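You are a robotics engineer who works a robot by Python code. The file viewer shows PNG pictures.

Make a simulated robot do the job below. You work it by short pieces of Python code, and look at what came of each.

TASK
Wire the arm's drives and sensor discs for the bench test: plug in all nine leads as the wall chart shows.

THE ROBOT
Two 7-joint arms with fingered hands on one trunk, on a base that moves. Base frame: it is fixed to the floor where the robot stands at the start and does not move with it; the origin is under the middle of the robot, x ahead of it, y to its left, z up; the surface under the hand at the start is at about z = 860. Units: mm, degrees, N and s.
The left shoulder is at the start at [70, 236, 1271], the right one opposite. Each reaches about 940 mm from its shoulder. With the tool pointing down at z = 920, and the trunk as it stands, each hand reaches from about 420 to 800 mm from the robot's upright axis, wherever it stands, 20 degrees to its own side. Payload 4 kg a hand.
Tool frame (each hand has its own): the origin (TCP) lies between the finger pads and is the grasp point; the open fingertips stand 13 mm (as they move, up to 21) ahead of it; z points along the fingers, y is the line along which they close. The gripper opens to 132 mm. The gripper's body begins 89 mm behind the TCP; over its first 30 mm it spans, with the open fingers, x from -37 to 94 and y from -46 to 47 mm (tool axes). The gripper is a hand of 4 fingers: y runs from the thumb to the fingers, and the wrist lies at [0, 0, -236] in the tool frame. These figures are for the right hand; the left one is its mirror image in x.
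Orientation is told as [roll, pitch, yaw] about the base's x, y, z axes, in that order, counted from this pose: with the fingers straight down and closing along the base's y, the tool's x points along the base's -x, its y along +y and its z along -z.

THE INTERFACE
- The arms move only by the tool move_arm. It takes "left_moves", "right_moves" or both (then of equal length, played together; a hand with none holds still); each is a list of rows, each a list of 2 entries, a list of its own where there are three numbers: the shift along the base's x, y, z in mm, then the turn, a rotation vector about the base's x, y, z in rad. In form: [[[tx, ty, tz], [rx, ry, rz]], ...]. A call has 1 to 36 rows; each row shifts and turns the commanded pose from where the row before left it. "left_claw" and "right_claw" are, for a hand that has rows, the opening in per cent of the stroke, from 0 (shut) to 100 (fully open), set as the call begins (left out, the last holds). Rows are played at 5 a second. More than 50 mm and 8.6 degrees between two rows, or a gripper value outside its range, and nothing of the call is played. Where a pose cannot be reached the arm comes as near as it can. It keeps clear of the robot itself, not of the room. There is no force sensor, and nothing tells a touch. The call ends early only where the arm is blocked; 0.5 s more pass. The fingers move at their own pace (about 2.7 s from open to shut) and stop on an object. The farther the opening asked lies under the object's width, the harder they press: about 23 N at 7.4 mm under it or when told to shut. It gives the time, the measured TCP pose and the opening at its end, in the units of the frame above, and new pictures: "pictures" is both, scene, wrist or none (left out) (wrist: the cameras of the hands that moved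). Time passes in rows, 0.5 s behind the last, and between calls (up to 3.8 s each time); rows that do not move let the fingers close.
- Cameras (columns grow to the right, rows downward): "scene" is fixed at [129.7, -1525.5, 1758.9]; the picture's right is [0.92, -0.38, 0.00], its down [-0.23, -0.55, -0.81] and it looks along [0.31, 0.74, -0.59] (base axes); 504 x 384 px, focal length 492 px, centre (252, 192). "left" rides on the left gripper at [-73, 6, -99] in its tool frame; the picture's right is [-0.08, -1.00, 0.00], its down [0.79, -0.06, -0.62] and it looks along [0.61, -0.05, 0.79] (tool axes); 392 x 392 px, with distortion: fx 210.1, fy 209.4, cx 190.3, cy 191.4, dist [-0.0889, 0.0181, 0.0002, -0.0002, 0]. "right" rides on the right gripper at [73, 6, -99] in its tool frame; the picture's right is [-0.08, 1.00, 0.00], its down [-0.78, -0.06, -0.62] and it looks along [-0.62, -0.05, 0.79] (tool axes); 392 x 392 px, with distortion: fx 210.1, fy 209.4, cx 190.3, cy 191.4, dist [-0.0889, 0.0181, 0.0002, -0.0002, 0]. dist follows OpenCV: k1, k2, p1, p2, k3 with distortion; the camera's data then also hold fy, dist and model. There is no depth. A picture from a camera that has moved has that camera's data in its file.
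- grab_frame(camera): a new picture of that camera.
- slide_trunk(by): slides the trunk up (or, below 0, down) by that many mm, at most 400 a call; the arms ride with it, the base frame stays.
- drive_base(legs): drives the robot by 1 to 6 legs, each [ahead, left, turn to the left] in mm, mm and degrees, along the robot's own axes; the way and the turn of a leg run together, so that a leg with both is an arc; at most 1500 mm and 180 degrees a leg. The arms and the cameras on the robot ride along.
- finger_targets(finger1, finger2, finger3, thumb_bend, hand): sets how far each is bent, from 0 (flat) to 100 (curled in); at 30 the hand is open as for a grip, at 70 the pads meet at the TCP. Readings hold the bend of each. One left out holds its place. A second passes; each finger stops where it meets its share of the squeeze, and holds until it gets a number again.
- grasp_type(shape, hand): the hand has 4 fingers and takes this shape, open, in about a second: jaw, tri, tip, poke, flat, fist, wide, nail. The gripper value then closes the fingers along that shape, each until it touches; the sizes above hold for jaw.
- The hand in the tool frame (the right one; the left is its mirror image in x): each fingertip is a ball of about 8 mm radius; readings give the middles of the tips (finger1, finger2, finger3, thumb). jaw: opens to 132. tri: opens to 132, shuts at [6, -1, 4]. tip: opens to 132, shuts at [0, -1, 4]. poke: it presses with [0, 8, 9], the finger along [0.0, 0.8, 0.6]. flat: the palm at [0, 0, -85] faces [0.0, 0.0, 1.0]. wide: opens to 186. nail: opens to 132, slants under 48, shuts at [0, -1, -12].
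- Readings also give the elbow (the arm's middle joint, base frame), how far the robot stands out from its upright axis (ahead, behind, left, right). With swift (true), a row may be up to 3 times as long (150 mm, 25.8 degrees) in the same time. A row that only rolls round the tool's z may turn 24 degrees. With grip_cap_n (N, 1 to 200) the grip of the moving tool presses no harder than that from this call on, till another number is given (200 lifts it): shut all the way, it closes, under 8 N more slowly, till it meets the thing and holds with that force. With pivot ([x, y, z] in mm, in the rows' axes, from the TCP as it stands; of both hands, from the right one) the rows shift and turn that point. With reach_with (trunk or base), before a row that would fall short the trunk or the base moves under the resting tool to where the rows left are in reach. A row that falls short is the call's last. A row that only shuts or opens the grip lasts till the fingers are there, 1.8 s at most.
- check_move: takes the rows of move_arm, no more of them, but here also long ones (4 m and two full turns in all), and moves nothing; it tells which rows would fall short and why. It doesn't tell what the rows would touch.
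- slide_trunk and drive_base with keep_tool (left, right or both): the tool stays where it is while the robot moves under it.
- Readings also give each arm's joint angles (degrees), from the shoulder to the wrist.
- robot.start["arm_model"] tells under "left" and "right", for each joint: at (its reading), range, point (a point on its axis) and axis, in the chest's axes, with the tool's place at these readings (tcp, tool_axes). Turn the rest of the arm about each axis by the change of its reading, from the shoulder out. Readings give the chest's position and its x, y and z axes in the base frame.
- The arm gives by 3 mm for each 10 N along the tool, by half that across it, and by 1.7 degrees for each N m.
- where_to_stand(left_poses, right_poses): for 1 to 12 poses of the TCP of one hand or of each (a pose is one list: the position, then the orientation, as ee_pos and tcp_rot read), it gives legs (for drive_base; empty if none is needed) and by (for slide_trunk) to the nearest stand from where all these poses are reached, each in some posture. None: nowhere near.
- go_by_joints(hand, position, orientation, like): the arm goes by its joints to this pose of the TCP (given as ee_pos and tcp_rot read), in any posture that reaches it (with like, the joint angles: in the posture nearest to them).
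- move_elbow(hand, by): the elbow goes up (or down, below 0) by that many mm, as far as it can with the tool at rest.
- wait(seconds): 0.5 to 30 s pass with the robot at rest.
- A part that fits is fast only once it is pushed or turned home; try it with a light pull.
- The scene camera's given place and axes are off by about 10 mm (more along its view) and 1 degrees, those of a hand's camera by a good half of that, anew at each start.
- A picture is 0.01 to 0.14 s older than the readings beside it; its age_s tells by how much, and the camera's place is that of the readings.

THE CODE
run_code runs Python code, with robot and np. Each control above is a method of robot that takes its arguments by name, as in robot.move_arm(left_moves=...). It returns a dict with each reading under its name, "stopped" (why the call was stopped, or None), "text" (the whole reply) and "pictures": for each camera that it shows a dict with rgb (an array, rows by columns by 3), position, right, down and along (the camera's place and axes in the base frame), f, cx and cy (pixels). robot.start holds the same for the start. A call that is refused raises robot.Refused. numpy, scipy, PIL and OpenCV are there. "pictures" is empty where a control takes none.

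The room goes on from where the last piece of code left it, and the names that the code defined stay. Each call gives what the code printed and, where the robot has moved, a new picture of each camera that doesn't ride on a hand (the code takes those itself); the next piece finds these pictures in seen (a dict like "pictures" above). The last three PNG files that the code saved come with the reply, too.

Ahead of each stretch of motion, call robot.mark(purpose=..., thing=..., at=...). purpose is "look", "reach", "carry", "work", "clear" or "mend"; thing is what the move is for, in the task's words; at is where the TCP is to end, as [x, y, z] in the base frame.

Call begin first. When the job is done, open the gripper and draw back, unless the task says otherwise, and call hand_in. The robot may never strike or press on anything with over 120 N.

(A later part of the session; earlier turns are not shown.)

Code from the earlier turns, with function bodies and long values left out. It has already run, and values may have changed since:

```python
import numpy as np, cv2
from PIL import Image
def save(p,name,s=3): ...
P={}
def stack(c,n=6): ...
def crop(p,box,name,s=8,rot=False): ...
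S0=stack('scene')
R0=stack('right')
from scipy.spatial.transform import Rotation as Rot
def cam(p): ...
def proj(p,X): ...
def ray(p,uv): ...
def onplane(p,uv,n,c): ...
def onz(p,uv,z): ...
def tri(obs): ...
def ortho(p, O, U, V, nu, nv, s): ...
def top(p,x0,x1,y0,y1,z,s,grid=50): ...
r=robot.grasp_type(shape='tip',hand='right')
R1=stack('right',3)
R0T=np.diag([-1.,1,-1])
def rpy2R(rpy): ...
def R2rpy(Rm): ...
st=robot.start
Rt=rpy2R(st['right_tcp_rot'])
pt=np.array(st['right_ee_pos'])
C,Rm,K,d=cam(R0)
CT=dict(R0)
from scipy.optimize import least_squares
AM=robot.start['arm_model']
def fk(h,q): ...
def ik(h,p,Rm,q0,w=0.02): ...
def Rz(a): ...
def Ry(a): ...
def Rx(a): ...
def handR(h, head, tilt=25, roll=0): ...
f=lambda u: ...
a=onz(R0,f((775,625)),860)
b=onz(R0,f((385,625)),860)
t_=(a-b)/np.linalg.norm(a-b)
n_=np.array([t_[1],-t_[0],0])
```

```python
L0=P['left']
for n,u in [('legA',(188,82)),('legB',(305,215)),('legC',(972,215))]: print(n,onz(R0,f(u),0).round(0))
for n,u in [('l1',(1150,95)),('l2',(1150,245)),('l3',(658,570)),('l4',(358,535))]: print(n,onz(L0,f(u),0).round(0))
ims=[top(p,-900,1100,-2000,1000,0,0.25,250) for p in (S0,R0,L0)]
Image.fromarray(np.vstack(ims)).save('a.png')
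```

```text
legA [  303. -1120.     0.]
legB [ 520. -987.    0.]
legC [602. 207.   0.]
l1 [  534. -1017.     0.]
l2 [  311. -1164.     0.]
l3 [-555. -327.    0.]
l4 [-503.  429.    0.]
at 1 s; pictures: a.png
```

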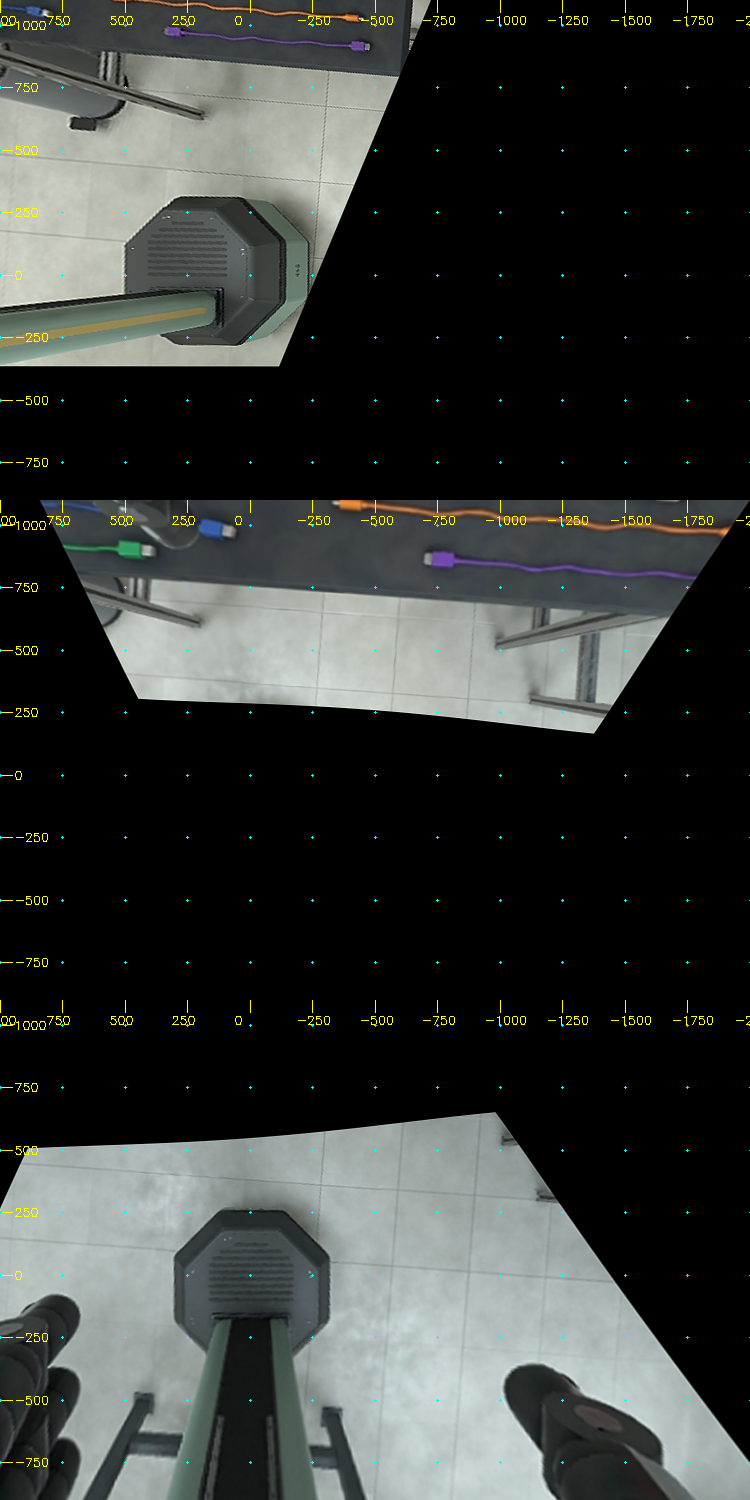

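```python
print(R0['position'],R1['position'],R0['along'],R1['along'])
Rg=handR('right',-4.5,32); pg=np.array([450,-420,1090.])
q,e,mg=ik('right',pg-np.array([3.6,-1.3,1270]),Rg,np.array([85,55,-100,110,-55,-25,40.]))
print(q.round(0),e,mg,R2rpy(Rg))
q0=np.array(AM['right']['at'])
for s in np.linspace(0,1,8):
    a,b,pts=fk('right',q0+(q-q0)*s); print((a+[0,0,1270]).round(0),b[:,2].round(2),(pts[3]+[0,0,1270]).round(0))
```

```text
[ 404.7 -502.6 1241.4] [ 404.7 -502.2 1241.2] [ 0.6135 -0.0469 -0.7883] [ 0.6126 -0.0462 -0.7891]
[ 35. 101. -21. 137. -71.  -6.  48.] 0.01575889652355523 7.243849289554902 [  0.  -32.   -4.5]
[ 471. -505. 1147.] [ 0. -0. -1.] [ 175. -490. 1481.]
[ 450. -522. 1140.] [ 0.05 -0.04 -1.  ] [ 141. -508. 1472.]
[ 435. -529. 1128.] [ 0.11 -0.07 -0.99] [ 112. -525. 1457.]
[ 426. -526. 1114.] [ 0.17 -0.09 -0.98] [  87. -539. 1437.]
[ 424. -512. 1101.] [ 0.25 -0.09 -0.96] [  69. -552. 1414.]
[ 428. -489. 1092.] [ 0.33 -0.09 -0.94] [  58. -562. 1388.]
[ 436. -457. 1087.] [ 0.43 -0.07 -0.9 ] [  54. -570. 1361.]
[ 446. -419. 1090.] [ 0.53 -0.04 -0.85] [  57. -576. 1335.]
at 1 s; pictures: none, as the robot has not moved
```

```python
Rg=handR('right',-4.5,30); pg=np.array([540,-470,1070.])
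for seed in ([85,55,-100,110,-55,-25,40.],[70,90,-70,110,-55,-10,30.]):
  q,e,mg=ik('right',pg-np.array([3.6,-1.3,1270]),Rg,np.array(seed))
  print(q.round(0),e,mg,R2rpy(Rg))
  for s in np.linspace(0,1,8):
    a,b,pts=fk('right',q0+(q-q0)*s); print((a+[0,0,1270]).round(0),b[:,2].round(2),(pts[3]+[0,0,1270]).round(0))
q,e,mg=ik('left',np.array([500,200,1000-1270.]),handR('left',-80,25),np.array(AM['left']['at'])); print(q.round(0),e,mg)
```

```text
[104.  84. -92. 113. -76. -10.  32.] 0.00626486242671617 8.057803582372529 [  0.  -30.   -4.5]
[ 471. -505. 1147.] [ 0. -0. -1.] [ 175. -490. 1481.]
[ 427. -578. 1152.] [ 0.11 -0.04 -0.99] [ 105. -520. 1466.]
[ 393. -614. 1127.] [ 0.18 -0.03 -0.98] [  54. -545. 1427.]
[ 385. -617. 1086.] [ 0.24 -0.   -0.97] [  29. -563. 1377.]
[ 405. -593. 1050.] [ 0.29  0.03 -0.96] [  30. -575. 1328.]
[ 445. -552. 1032.] [ 0.35  0.04 -0.94] [  55. -581. 1292.]
[ 492. -507. 1039.] [ 0.41  0.02 -0.91] [  92. -581. 1277.]
[ 536. -469. 1070.] [ 0.5  -0.04 -0.87] [ 131. -576. 1287.]
[104.  84. -92. 113. -76. -10.  32.] 0.006264279920645785 8.05699243056631 [  0.  -30.   -4.5]
[ 471. -505. 1147.] [ 0. -0. -1.] [ 175. -490. 1481.]
[ 427. -578. 1152.] [ 0.11 -0.04 -0.99] [ 105. -520. 1466.]
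[ 393. -614. 1127.] [ 0.18 -0.03 -0.98] [  54. -545. 1427.]
[ 385. -617. 1086.] [ 0.24 -0.   -0.97] [  29. -563. 1377.]
[ 405. -593. 1050.] [ 0.29  0.03 -0.96] [  30. -575. 1328.]
[ 445. -552. 1032.] [ 0.35  0.04 -0.94] [  55. -581. 1292.]
[ 492. -507. 1039.] [ 0.41  0.02 -0.91] [  92. -581. 1277.]
[ 536. -469. 1070.] [ 0.5  -0.04 -0.87] [ 131. -576. 1287.]
[ 103.   60. -104.  113.  -62.   16.  -23.] 0.001590845903709772 21.97003136533406
at 1 s; pictures: none, as the robot has not moved
```

```python
LOG=[]
def state(r):
    global RS
    if 'right_ee_pos' in r: RS=r
    return r
def pose(h,r=None):
    r=r or RS
    return np.array(r[h+'_ee_pos'],float),rpy2R(r[h+'_tcp_rot'])
def snap(h,tag='',n=3):
    p=stack(h,n); p['hand']=h; p['tag']=tag; p['tcp'],p['Rt']=pose(h); p['tips']=np.array(RS[h+'_fingertips']); p['bend']=RS[h+'_bend']; p['i']=len(LOG)
    LOG.append(p); return p
def brief(h,r=None):
    r=r or RS
    print(h,r['stopped'],'t',r['clock'],r[h+'_ee_pos'],r[h+'_tcp_rot'],'w',r[h+'_grip_width'],r[h+'_bend'],r[h+'_fingertips'],r[h+'_joint angles'])
for p,h,rr in [(R0,'right',robot.start),(L0,'left',robot.start),(R1,'right',r)]:
    p['hand']=h;p['tag']='start';p['tcp'],p['Rt']=pose(h,rr);p['tips']=np.array(rr[h+'_fingertips']);p['bend']=rr[h+'_bend'];p['i']=len(LOG);LOG.append(p)
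robot.mark(purpose="look",thing="wall chart",at=[540,-470,1070])
r=state(robot.go_by_joints(hand='right',position=[540,-470,1070],orientation=[0,-30,-4.5],like=[88,78,-82,113,-65,-12,30]))
print(r['text'])
p=snap('right','chart',6)
crop(p,(0,0,392,392),'a.png',4,True)
```

```text
clock: 6.1
left_ee_pos: [334.3, -39.2, 1176.9]
left_tcp_rot: [0.1, 0.1, 0.0]
left_grip_width: 131.4
left_shape: jaw
left_bend: [30.0, 30.0, 30.0, 30.0]
left_fingertips: [[-23.4, 73.5, 4.6], [-0.1, 74.8, 4.6], [23.1, 73.7, 4.8], [0.0, -75.5, 3.9]]
left_joint angles: [130.3, 9.0, -86.9, 116.2, -78.5, 39.4, -67.5]
left_elbow: [335.7, 258.1, 1496.9]
right_ee_pos: [540.6, -471.4, 1069.1]
right_tcp_rot: [0.1, -29.7, -4.7]
right_grip_width: 131.7
right_shape: tip
right_bend: [0.0, 30.0, 0.0, 30.0]
right_fingertips: [[23.3, 103.0, -11.9], [0.4, 74.4, 4.1], [-23.7, 102.8, -11.6], [-0.1, -75.8, 4.2]]
right_joint angles: [86.4, 84.0, -71.4, 113.4, -78.9, -10.8, 32.1]
right_elbow: [138.0, -578.6, 1279.2]
trunk travel left (down, up): [-750.0, 190.0]
robot x, y, heading: [-0.8, -1.0, 0.1]
stands out: [574.0, 288.0, 321.0, 650.0]
chest position: [4.4, -1.1, 1272.2]
chest axes: [[1.0, 0.0, -0.0027], [0.0, 1.0, 0.0019], [0.0027, -0.0019, 1.0]]
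at 6 s; pictures: scene, a.png
```

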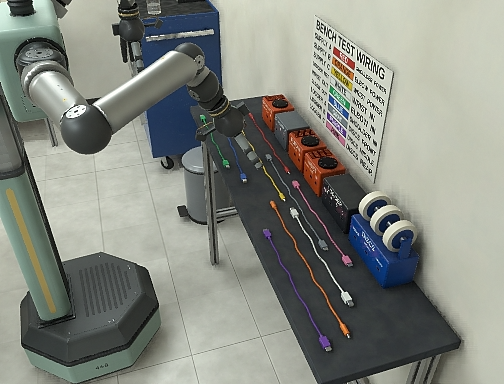

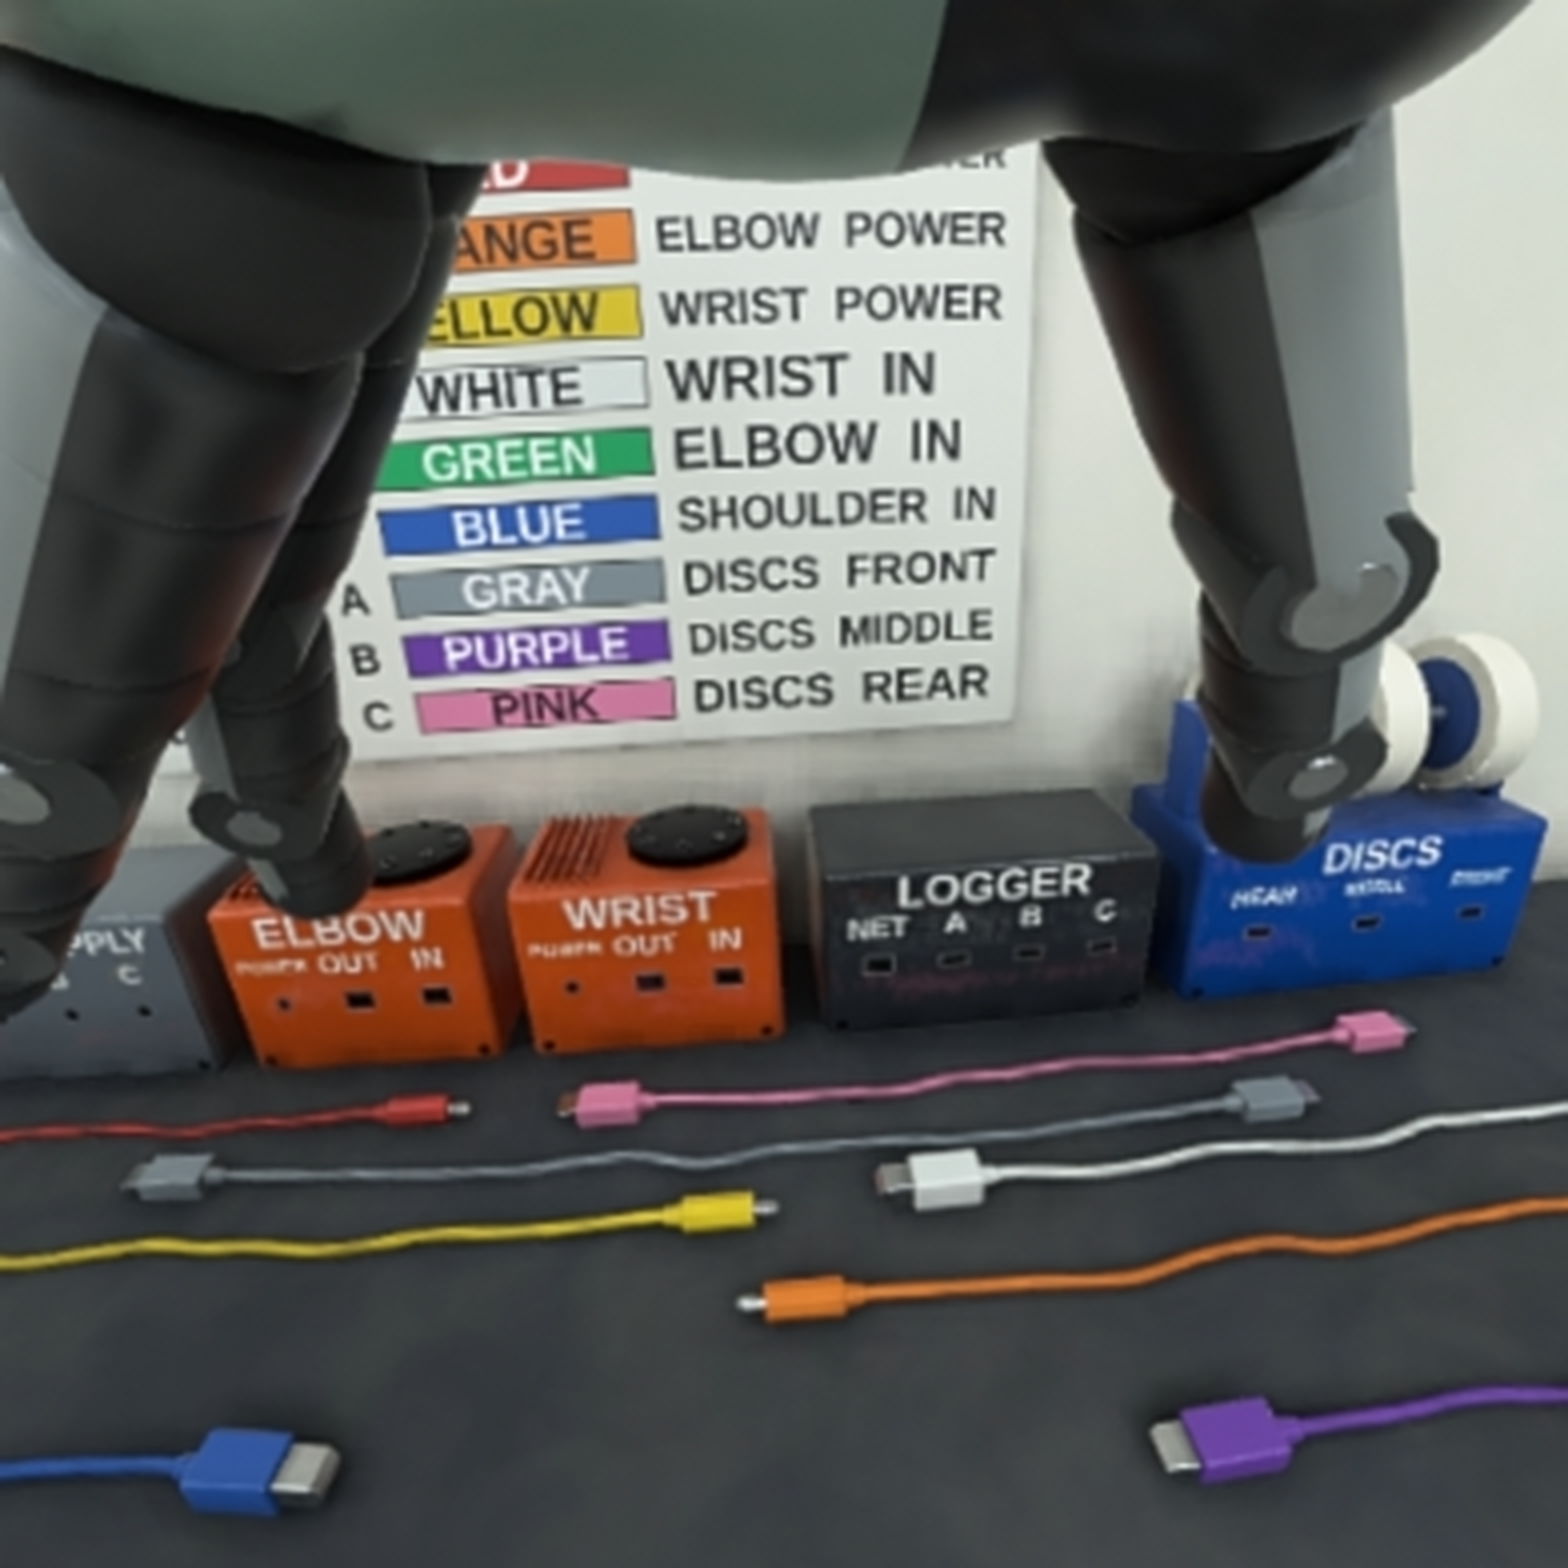

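```python
PSI=-4.5; RB=Rz(PSI); OB=np.array([795.,0,0])   # bench frame: X toward wall (faces at 0), Y left
def B2W(b): return np.array(b,float)@RB.T+OB
def W2B(w): return (np.array(w,float)-OB)@RB
def gridim(im,a1,b1,s,grid,a0,b0):
    im=im.copy()
    for a in np.arange(np.ceil(a0/grid)*grid,a1+1e-6,grid):
        i=int(round((a1-a)*s)); cv2.line(im,(i,0),(i,10),(255,255,0),1); cv2.putText(im,'%d'%a,(i-16,22),0,0.4,(255,255,0),1)
        for b in np.arange(np.ceil(b0/grid)*grid,b1+1e-6,grid):
            cv2.circle(im,(i,int(round((b1-b)*s))),1,(0,255,255),-1)
    for b in np.arange(np.ceil(b0/grid)*grid,b1+1e-6,grid):
        j=int(round((b1-b)*s)); cv2.line(im,(0,j),(10,j),(255,255,0),1); cv2.putText(im,'%d'%b,(12,j+4),0,0.4,(255,255,0),1)
    return im
def face(p,y0,y1,z0=850,z1=960,X=0,s=3,grid=20):
    im=ortho(p,B2W([X,y1,z1]),-RB[:,1],[0,0,-1],y1-y0,z1-z0,s)
    return gridim(im,y1,z1,s,grid,y0,z0) if grid else im
def btop(p,x0,x1,y0,y1,z,s=2,grid=20):
    im=ortho(p,B2W([x1,y1,z]),-RB[:,1],-RB[:,0],y1-y0,x1-x0,s)
    return gridim(im,y1,x1,s,grid,y0,x0) if grid else im
def sv(im,n='a.png'): Image.fromarray(im).save(n)
sv(np.vstack([face(q,-920,-120,s=2,grid=50) for q in (R0,R1,LOG[3])]))
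sv(np.vstack([btop(q,-260,20,-920,-120,866,s=2,grid=50) for q in (R1,LOG[3])]),'b.png')
for p in LOG:
    C,Rm,K,d=cam(p); print(p['hand'],(p['Rt'].T@(C-p['tcp'])).round(2),(Rm@p['Rt']).round(4).ravel())
```

```text
right [ 72.87   5.64 -98.25] [-0.0773  0.997   0.0025 -0.7848 -0.0593 -0.6169 -0.6149 -0.0497  0.7871]
left [-72.43   6.87 -98.11] [-0.0764 -0.9971 -0.0013  0.7859 -0.0594 -0.6155  0.6136 -0.0481  0.7882]
right [ 72.77   5.54 -98.35] [-0.0773  0.997   0.0017 -0.7855 -0.0599 -0.6159 -0.614  -0.0489  0.7878]
right [  75.34    6.36 -100.41] [-0.0768  0.997  -0.0017 -0.7843 -0.0615 -0.6174 -0.6157 -0.0461  0.7867]
at 6 s; pictures: a.png, b.png
```

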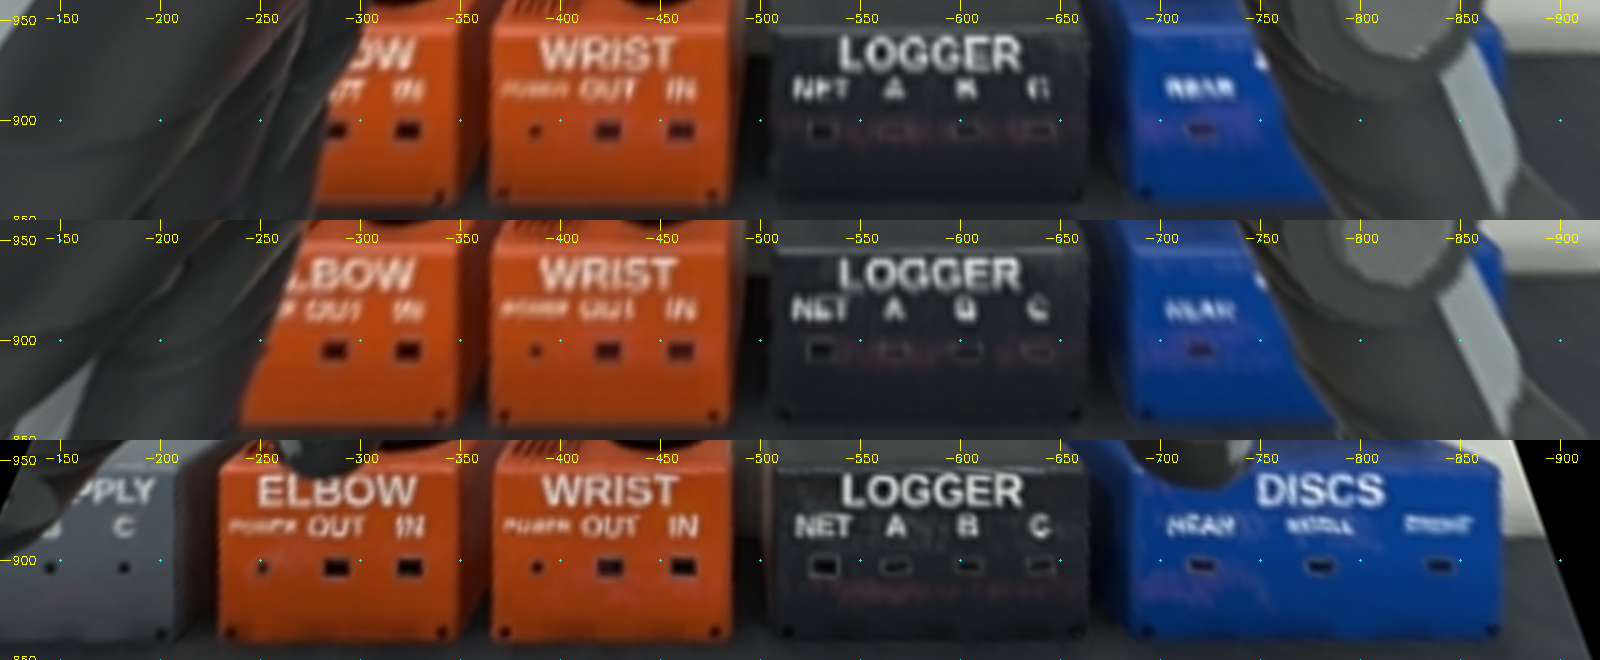

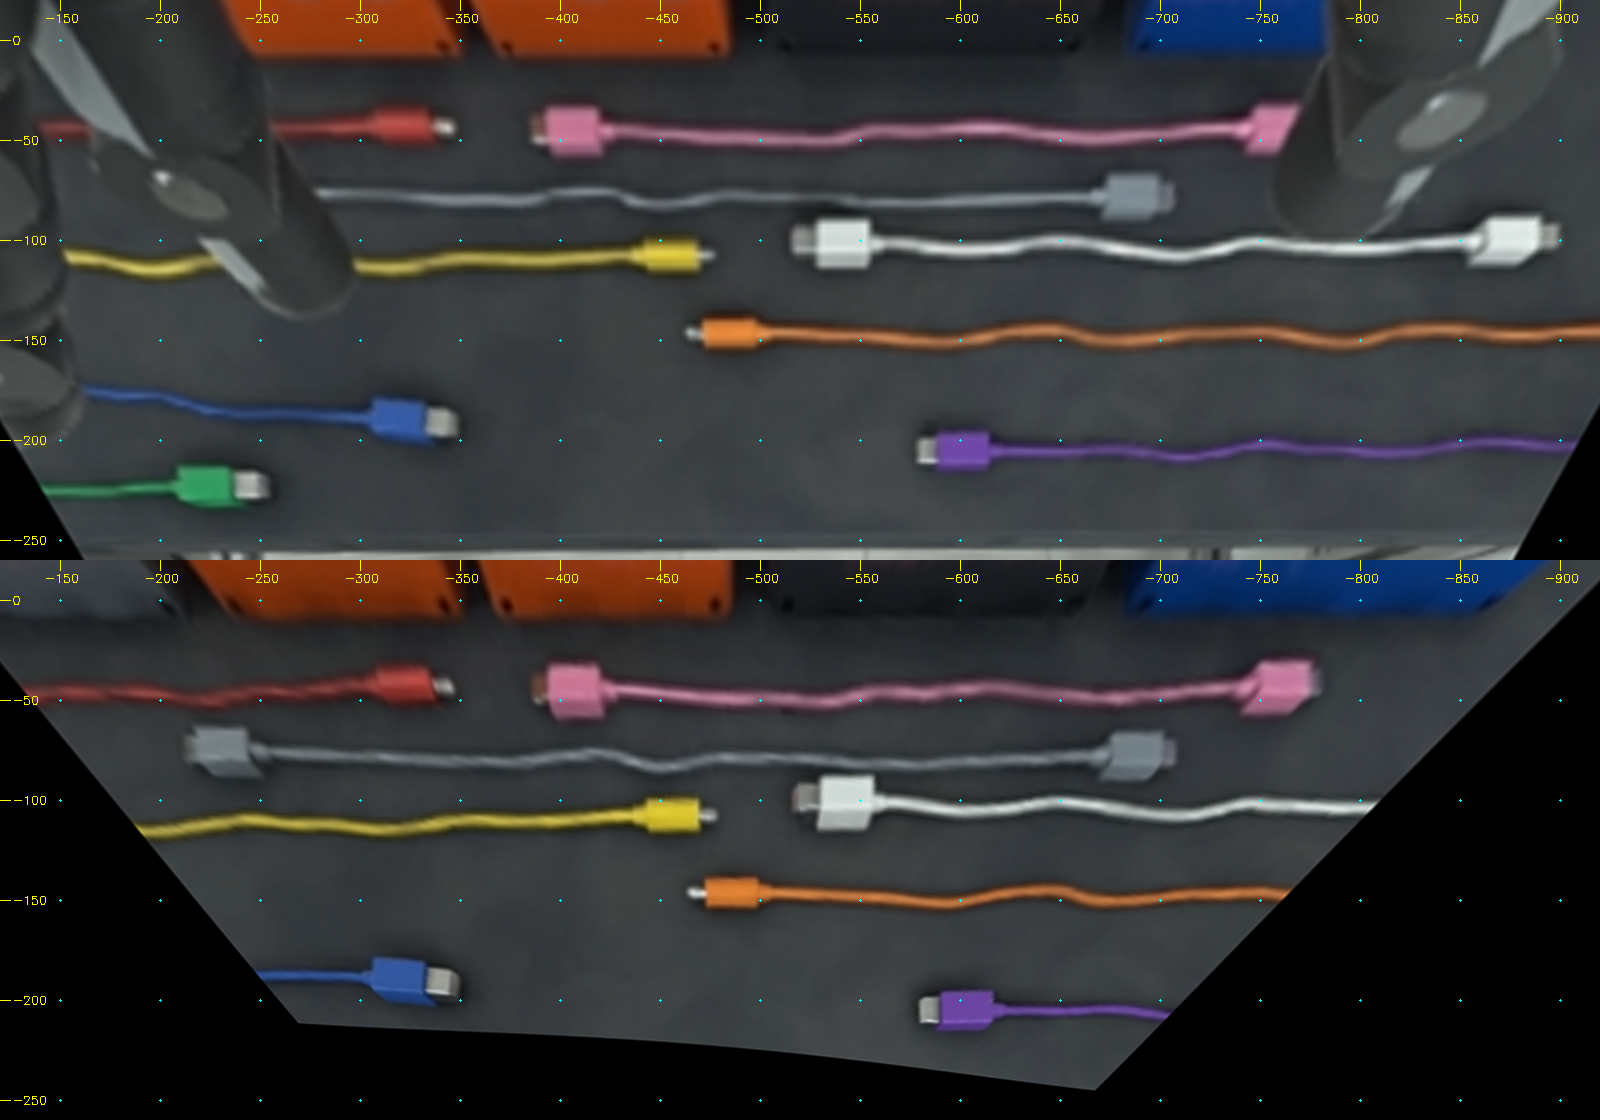

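```python
def drive_to(Y,X=-600,head=PSI):
    x,y,hd=RS['robot x, y, heading']; w=B2W([X,Y,0])
    dv=Rz(-(hd+head)/2)@np.array([w[0]-x,w[1]-y,0])
    r=state(robot.drive_base(legs=[[float(dv[0]),float(dv[1]),float(head-hd)]]))
    print('aim',w.round(0),'got',r['robot x, y, heading'],r['stopped'],r['clock']); return r
robot.mark(purpose="reach",thing="gray lead",at=B2W([-79,-685,870]).round().tolist())
r=drive_to(-720)
print(r['text'])
p=snap('right','after drive'); q=snap('left','after drive')
crop(p,(0,0,392,392),'a.png',3,True)
for p in LOG[-2:]:
    C,Rm,K,d=cam(p); print(p['hand'],(p['Rt'].T@(C-p['tcp'])).round(2),(Rm@p['Rt']).round(4).ravel())
```

```text
aim [ 140. -671.    0.] got [138.4, -647.4, -4.2] None 10.5
clock: 10.5
left_ee_pos: [469.5, -709.2, 1175.9]
left_tcp_rot: [0.2, 0.1, -4.4]
left_grip_width: 131.4
left_shape: jaw
left_bend: [30.0, 30.0, 30.0, 30.0]
left_fingertips: [[-23.4, 73.5, 4.6], [-0.1, 74.8, 4.6], [23.1, 73.7, 4.8], [0.0, -75.5, 3.9]]
left_joint angles: [130.3, 8.9, -87.0, 116.2, -78.5, 39.4, -67.5]
left_elbow: [492.3, -411.6, 1500.4]
right_ee_pos: [642.8, -1155.4, 1070.0]
right_tcp_rot: [0.2, -29.7, -8.8]
right_grip_width: 131.7
right_shape: tip
right_bend: [0.0, 30.0, 0.0, 30.0]
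right_fingertips: [[23.3, 103.0, -11.9], [0.4, 74.4, 4.1], [-23.7, 102.8, -11.6], [-0.1, -75.8, 4.2]]
right_joint angles: [86.4, 84.0, -71.4, 113.3, -78.8, -10.8, 32.0]
right_elbow: [235.2, -1230.6, 1276.4]
trunk travel left (down, up): [-751.0, 189.0]
robot x, y, heading: [138.4, -647.4, -4.2]
stands out: [575.0, 288.0, 320.0, 651.0]
chest position: [142.3, -648.3, 1271.3]
chest axes: [[0.9972, -0.0742, -0.0028], [0.0742, 0.9972, 0.0026], [0.0026, -0.0028, 1.0]]
right [ 74.55   6.61 -97.53] [-0.0805  0.9968  0.0017 -0.784  -0.0623 -0.6176 -0.6155 -0.0511  0.7865]
left [-74.1    7.46 -99.  ] [-0.0793 -0.9968 -0.0001  0.7836 -0.0623 -0.6182  0.6162 -0.0491  0.786 ]
at 11 s; pictures: scene, a.png
```

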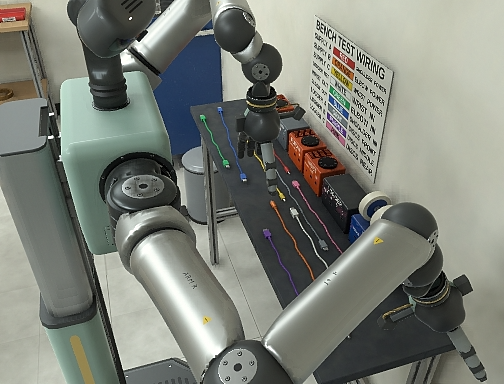

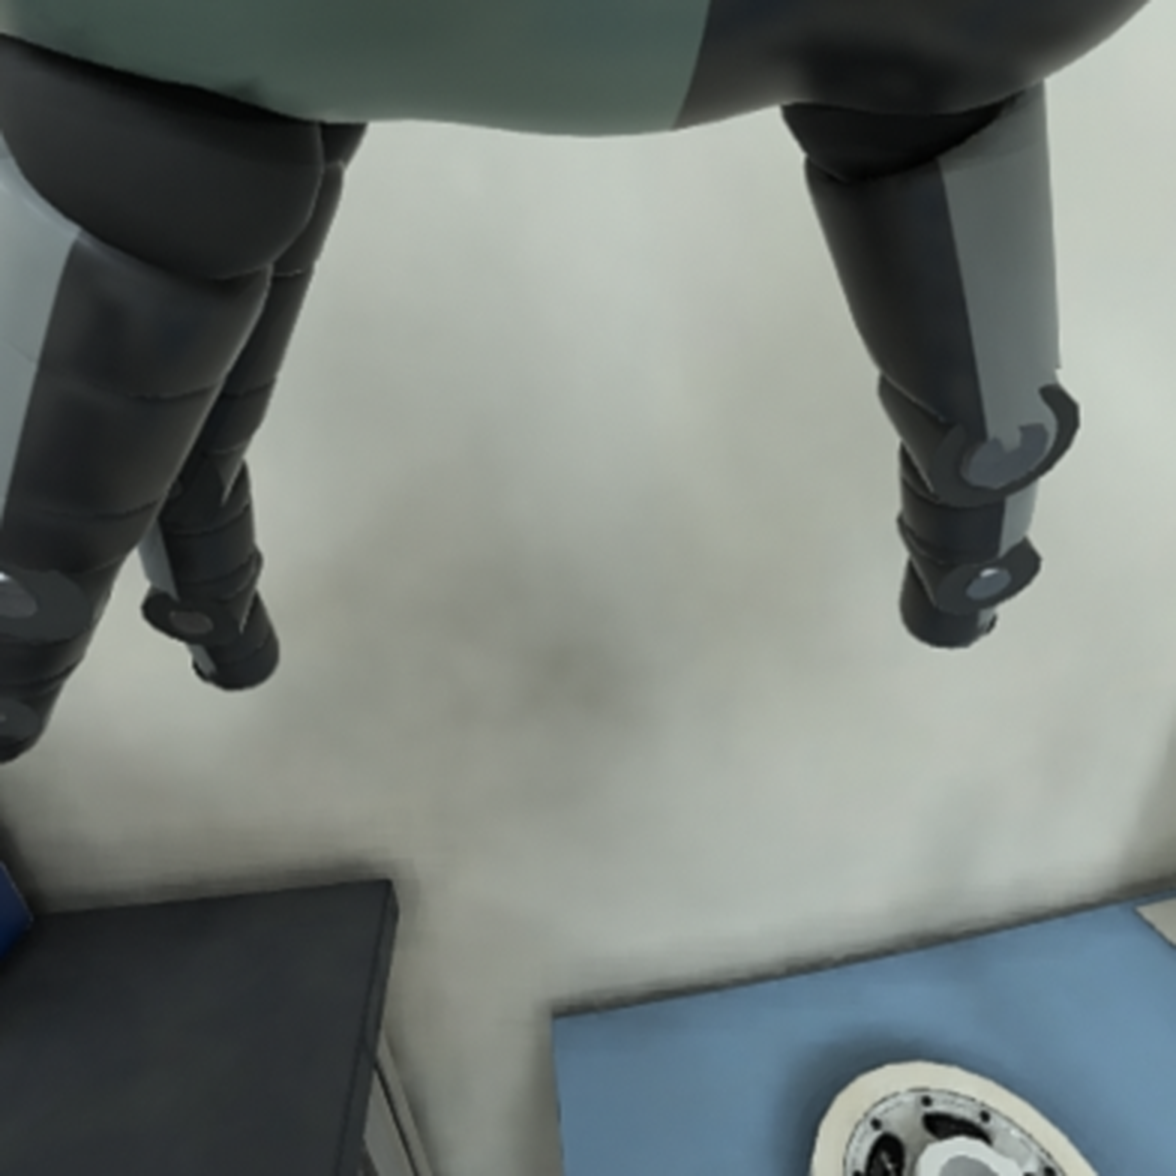

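```python
from scipy.spatial.transform import Slerp
PP=np.array([0,-1.,8.])
def path_rows(p0,R0_,wps,v=45,w=8,blend=25,ease=True,vend=None):
    ps=[np.array(p0,float)]+[np.array(a,float) for a,b in wps]; Rs=[R0_]+[b for a,b in wps]
    L=[0]
    for i in range(len(ps)-1):
        ang=np.degrees(Rot.from_matrix(Rs[i+1]@Rs[i].T).magnitude())
        L.append(L[-1]+max(np.linalg.norm(ps[i+1]-ps[i])/v,ang/w,1e-4))
    L=np.array(L); sl=Slerp(L,Rot.from_matrix(Rs)); ps=np.array(ps)
    def P_(s): return np.array([np.interp(s,L,ps[:,k]) for k in range(3)])
    def Ps(s):
        hw=min(blend/v,s,L[-1]-s)
        return np.mean([P_(t) for t in np.linspace(s-hw,s+hw,9)],0)
    T=L[-1]
    if ease and T>1.2:
        n=int(np.ceil(T+1.2)); wt=np.ones(n); wt[0]=.55; wt[-1]=.35; wt[-2]=min(wt[-2],.8)
        while wt.sum()<T: wt=np.insert(wt,1,1.)
    else: wt=np.ones(max(1,int(np.ceil(T))))
    ss=np.r_[0,np.cumsum(wt)/wt.sum()*T]; ss[-1]=T
    Pn=[Ps(s) for s in ss]; Rn=sl(np.clip(ss,0,T))
    return [[(Pn[i+1]-Pn[i]).tolist(),(Rn[i+1]*Rn[i].inv()).as_rotvec().tolist()] for i in range(len(ss)-1)]
def tcpof(ppB,Rm): return B2W(ppB)-Rm@PP
def HR(h,head,tilt=30,roll=0): return handR(h,head+PSI,tilt,roll)
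def ppB(h,r=None):
    p_,R_=pose(h,r); return W2B(p_+R_@PP)
def plan(h,wps,**k):
    p_,R_=pose(h); return path_rows(p_,R_,[(tcpof(a,b),b) for a,b in wps],**k)
def chk(h,rows): 
    t=robot.check_move(**{h+'_moves':rows})['text']; print(len(rows),t); return t
def mv(h,rows,claw=None,**k):
    a={h+'_moves':rows}; 
    if claw is not None: a[h+'_claw']=claw
    r=state(robot.move_arm(**a,**k)); brief(h); print('  pp',ppB(h).round(1)); return r
def mark(purpose,thing,b): robot.mark(purpose=purpose,thing=thing,at=B2W(b).round().tolist())
p=stack('right',1); print(p['position'],LOG[-2]['position'],p['along'],LOG[-2]['along'])
print(ppB('left'))
rows=plan('left',[([-95,-640,990],HR('left',-90,30))])
chk('left',rows)
chk('left',plan('left',[([-95,-640,990],HR('left',-90,30)),([-78,-679,869],HR('left',-90,30)),([-78,-700,920],HR('left',-80,30)),([-70,-840,900],HR('left',0,30)),([-19,-840,900],HR('left',0,30))]))
```

```text
[  532.  -1131.9  1117.8] [  532.  -1131.9  1117.8] [ 0.9061 -0.1892 -0.3783] [ 0.9061 -0.1892 -0.3783]
[-268.86567347 -733.52430034 1167.89657028]
14 every row is in reach
left fingertips at the last pose, as now bent (base frame): [[576.0, -602.0, 982.0], [575.0, -621.0, 994.0], [573.0, -641.0, 1005.0], [724.0, -632.0, 994.0]]
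29 every row is in reach
left fingertips at the last pose, as now bent (base frame): [[681.0, -907.0, 892.0], [701.0, -908.0, 904.0], [721.0, -910.0, 915.0], [712.0, -759.0, 905.0]]
at 11 s; pictures: scene
```

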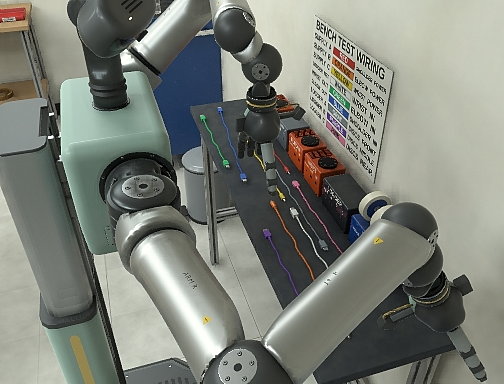

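```python
mark("reach","gray lead",[-79,-679,869])
state(robot.grasp_type(shape='tip',hand='left'))
mv('left',plan('left',[([-90,-640,975],HR('left',-90,30))]),claw=21)
p=snap('left','gray pre1'); crop(p,(0,0,392,392),'a.png',4,True)
C,Rm,K,d=cam(p); print(p['hand'],(p['Rt'].T@(C-p['tcp'])).round(2),(Rm@p['Rt']).round(4).ravel())
```

```text
left None t 15.3 [651.4, -627.0, 982.4] [0.3, 29.9, 85.9] w 26.9 [1.0, 62.0, 1.0, 62.0] [[-23.3, 104.1, -12.3], [0.2, 21.2, 5.1], [22.8, 102.8, -12.1], [-0.5, -23.1, 3.2]] [97.1, 42.3, -102.5, 108.6, -53.0, 14.0, -19.8]
  pp [ -93.  -640.3  975.5]
left [-73.78   4.45 -99.39] [-0.0787 -0.9969  0.0009  0.7842 -0.0625 -0.6173  0.6154 -0.0479  0.7867]
at 15 s; pictures: scene, a.png
```

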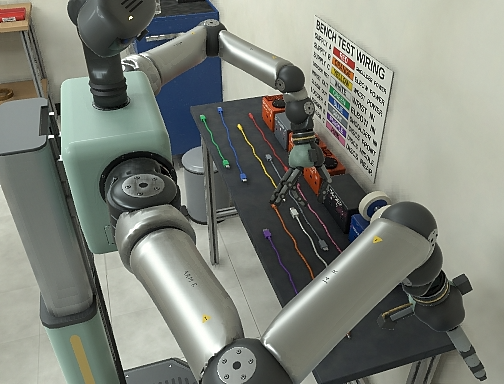

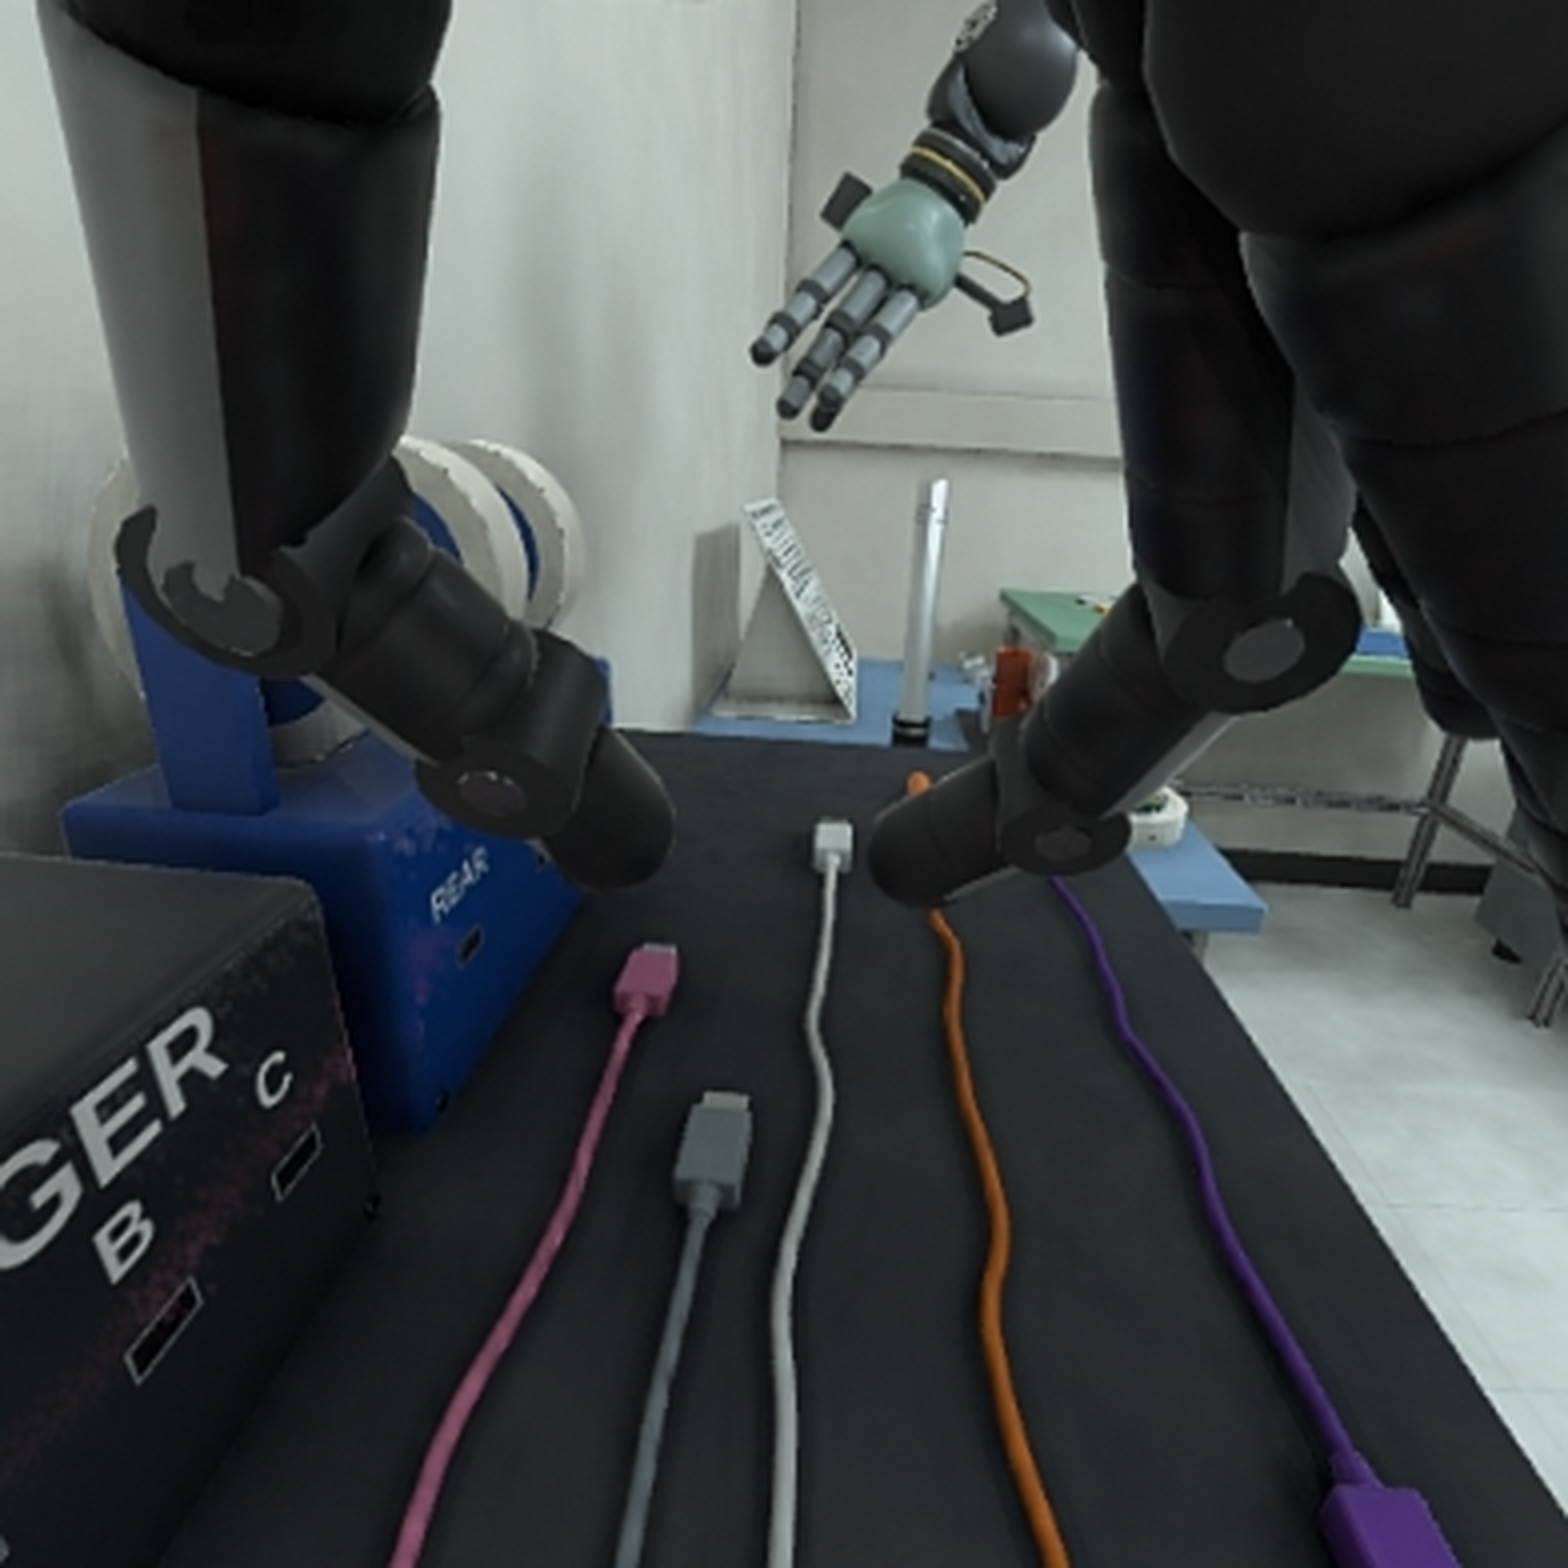

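```python
PP=np.array([0,-1.,4.3])
for h in ['left','right']:
    A=np.array([np.r_[p['Rt'].T@(cam(p)[0]-p['tcp']),(cam(p)[1]@p['Rt']).ravel()] for p in LOG if p['hand']==h]); print(h,A.mean(0).round(4))
def nominal(h):
    A=np.array([cam(p)[1]@p['Rt'] for p in LOG if p['hand']==h]).mean(0); u,s,vt=np.linalg.svd(A); return u@vt
MOUNT={'left':(np.array([-73.,6,-99]),nominal('left')),'right':(np.array([73.,6,-99]),nominal('right'))}
def toolcam(h):
    q=dict(LOG[1]); q['position']=MOUNT[h][0]; q['right'],q['down'],q['along']=MOUNT[h][1]; return q
def u4(u,s=4,box=(0,0,392,392)): # pixel of a picture turned by 180 and enlarged
    return np.array([box[2]-(u[0]+.5)/s-.5,box[3]-(u[1]+.5)/s-.5])
CL=toolcam('left')
for n,u,x in [('f2 dip',(1063,843),-9),('f2 pip',(1265,650),-10),('th dip',(490,793),-10),('th pip',(225,615),-11),('th pip out',(118,550),-8),('f2 pip out',(1358,620),-8)]:
    print(n,onplane(CL,u4(u),[1,0,0],x).round(1))
p=LOG[-1]
def show(p,box=(0,0,392,392),s=4,lines=[],pts=[],name='a.png',gamma=1.0,cam_=None):
    im=Image.fromarray(p['rgb']).crop(box); im=np.array(im.resize((im.width*s,im.height*s),Image.BICUBIC).rotate(180))
    if gamma!=1: im=(255*(im/255.)**gamma).astype(np.uint8)
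    im=im.copy()
    g=lambda uv:np.c_[(box[2]-uv[:,0]-.5)*s-.5,(box[3]-uv[:,1]-.5)*s-.5]
    for uv in lines: cv2.polylines(im,[(g(uv)*16).round().astype(np.int32)],False,(255,255,0),1,cv2.LINE_AA,4)
    for uv in pts:
        for a in g(np.atleast_2d(uv)): cv2.circle(im,(int(a[0]*16),int(a[1]*16)),32,(0,255,255),-1,cv2.LINE_AA,4)
    if name: sv(im,name)
    return im
def ball(c,X,r=8):
    v=X-c['position']; D=np.linalg.norm(v); v=v/D; a=np.cross(v,[0,1,0.1]); a/=np.linalg.norm(a); b=np.cross(v,a); t=np.linspace(0,2*np.pi,50)
    return proj(c,X-v*r*r/D+(np.outer(np.cos(t),a)+np.outer(np.sin(t),b))*r*np.sqrt(1-r*r/D/D))
show(p,(90,90,290,260),8,[ball(CL,p['tips'][1]),ball(CL,p['tips'][3])],gamma=.6)
sv(np.vstack([btop(p,-140,10,-800,-590,869,s=4,grid=10),face(p,-800,-590,s=4,grid=10)]),'b.png')
```

```text
left [-73.4349   6.2607 -98.8349  -0.0781  -0.9969  -0.0002   0.7846  -0.0614  -0.617    0.6151  -0.0484   0.787 ]
right [ 73.8831   6.0392 -98.6364  -0.078    0.997    0.0011  -0.7847  -0.0607  -0.6169  -0.615   -0.0489   0.787 ]
f2 dip [ -9.   34.3 -11.4]
f2 pip [-10.   45.4 -46.2]
th dip [-10.  -39.4 -15.8]
th pip [-11.  -59.6 -45. ]
th pip out [ -8.  -70.5 -50.8]
f2 pip out [ -8.   53.9 -49. ]
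at 15 s; pictures: a.png, b.png
```

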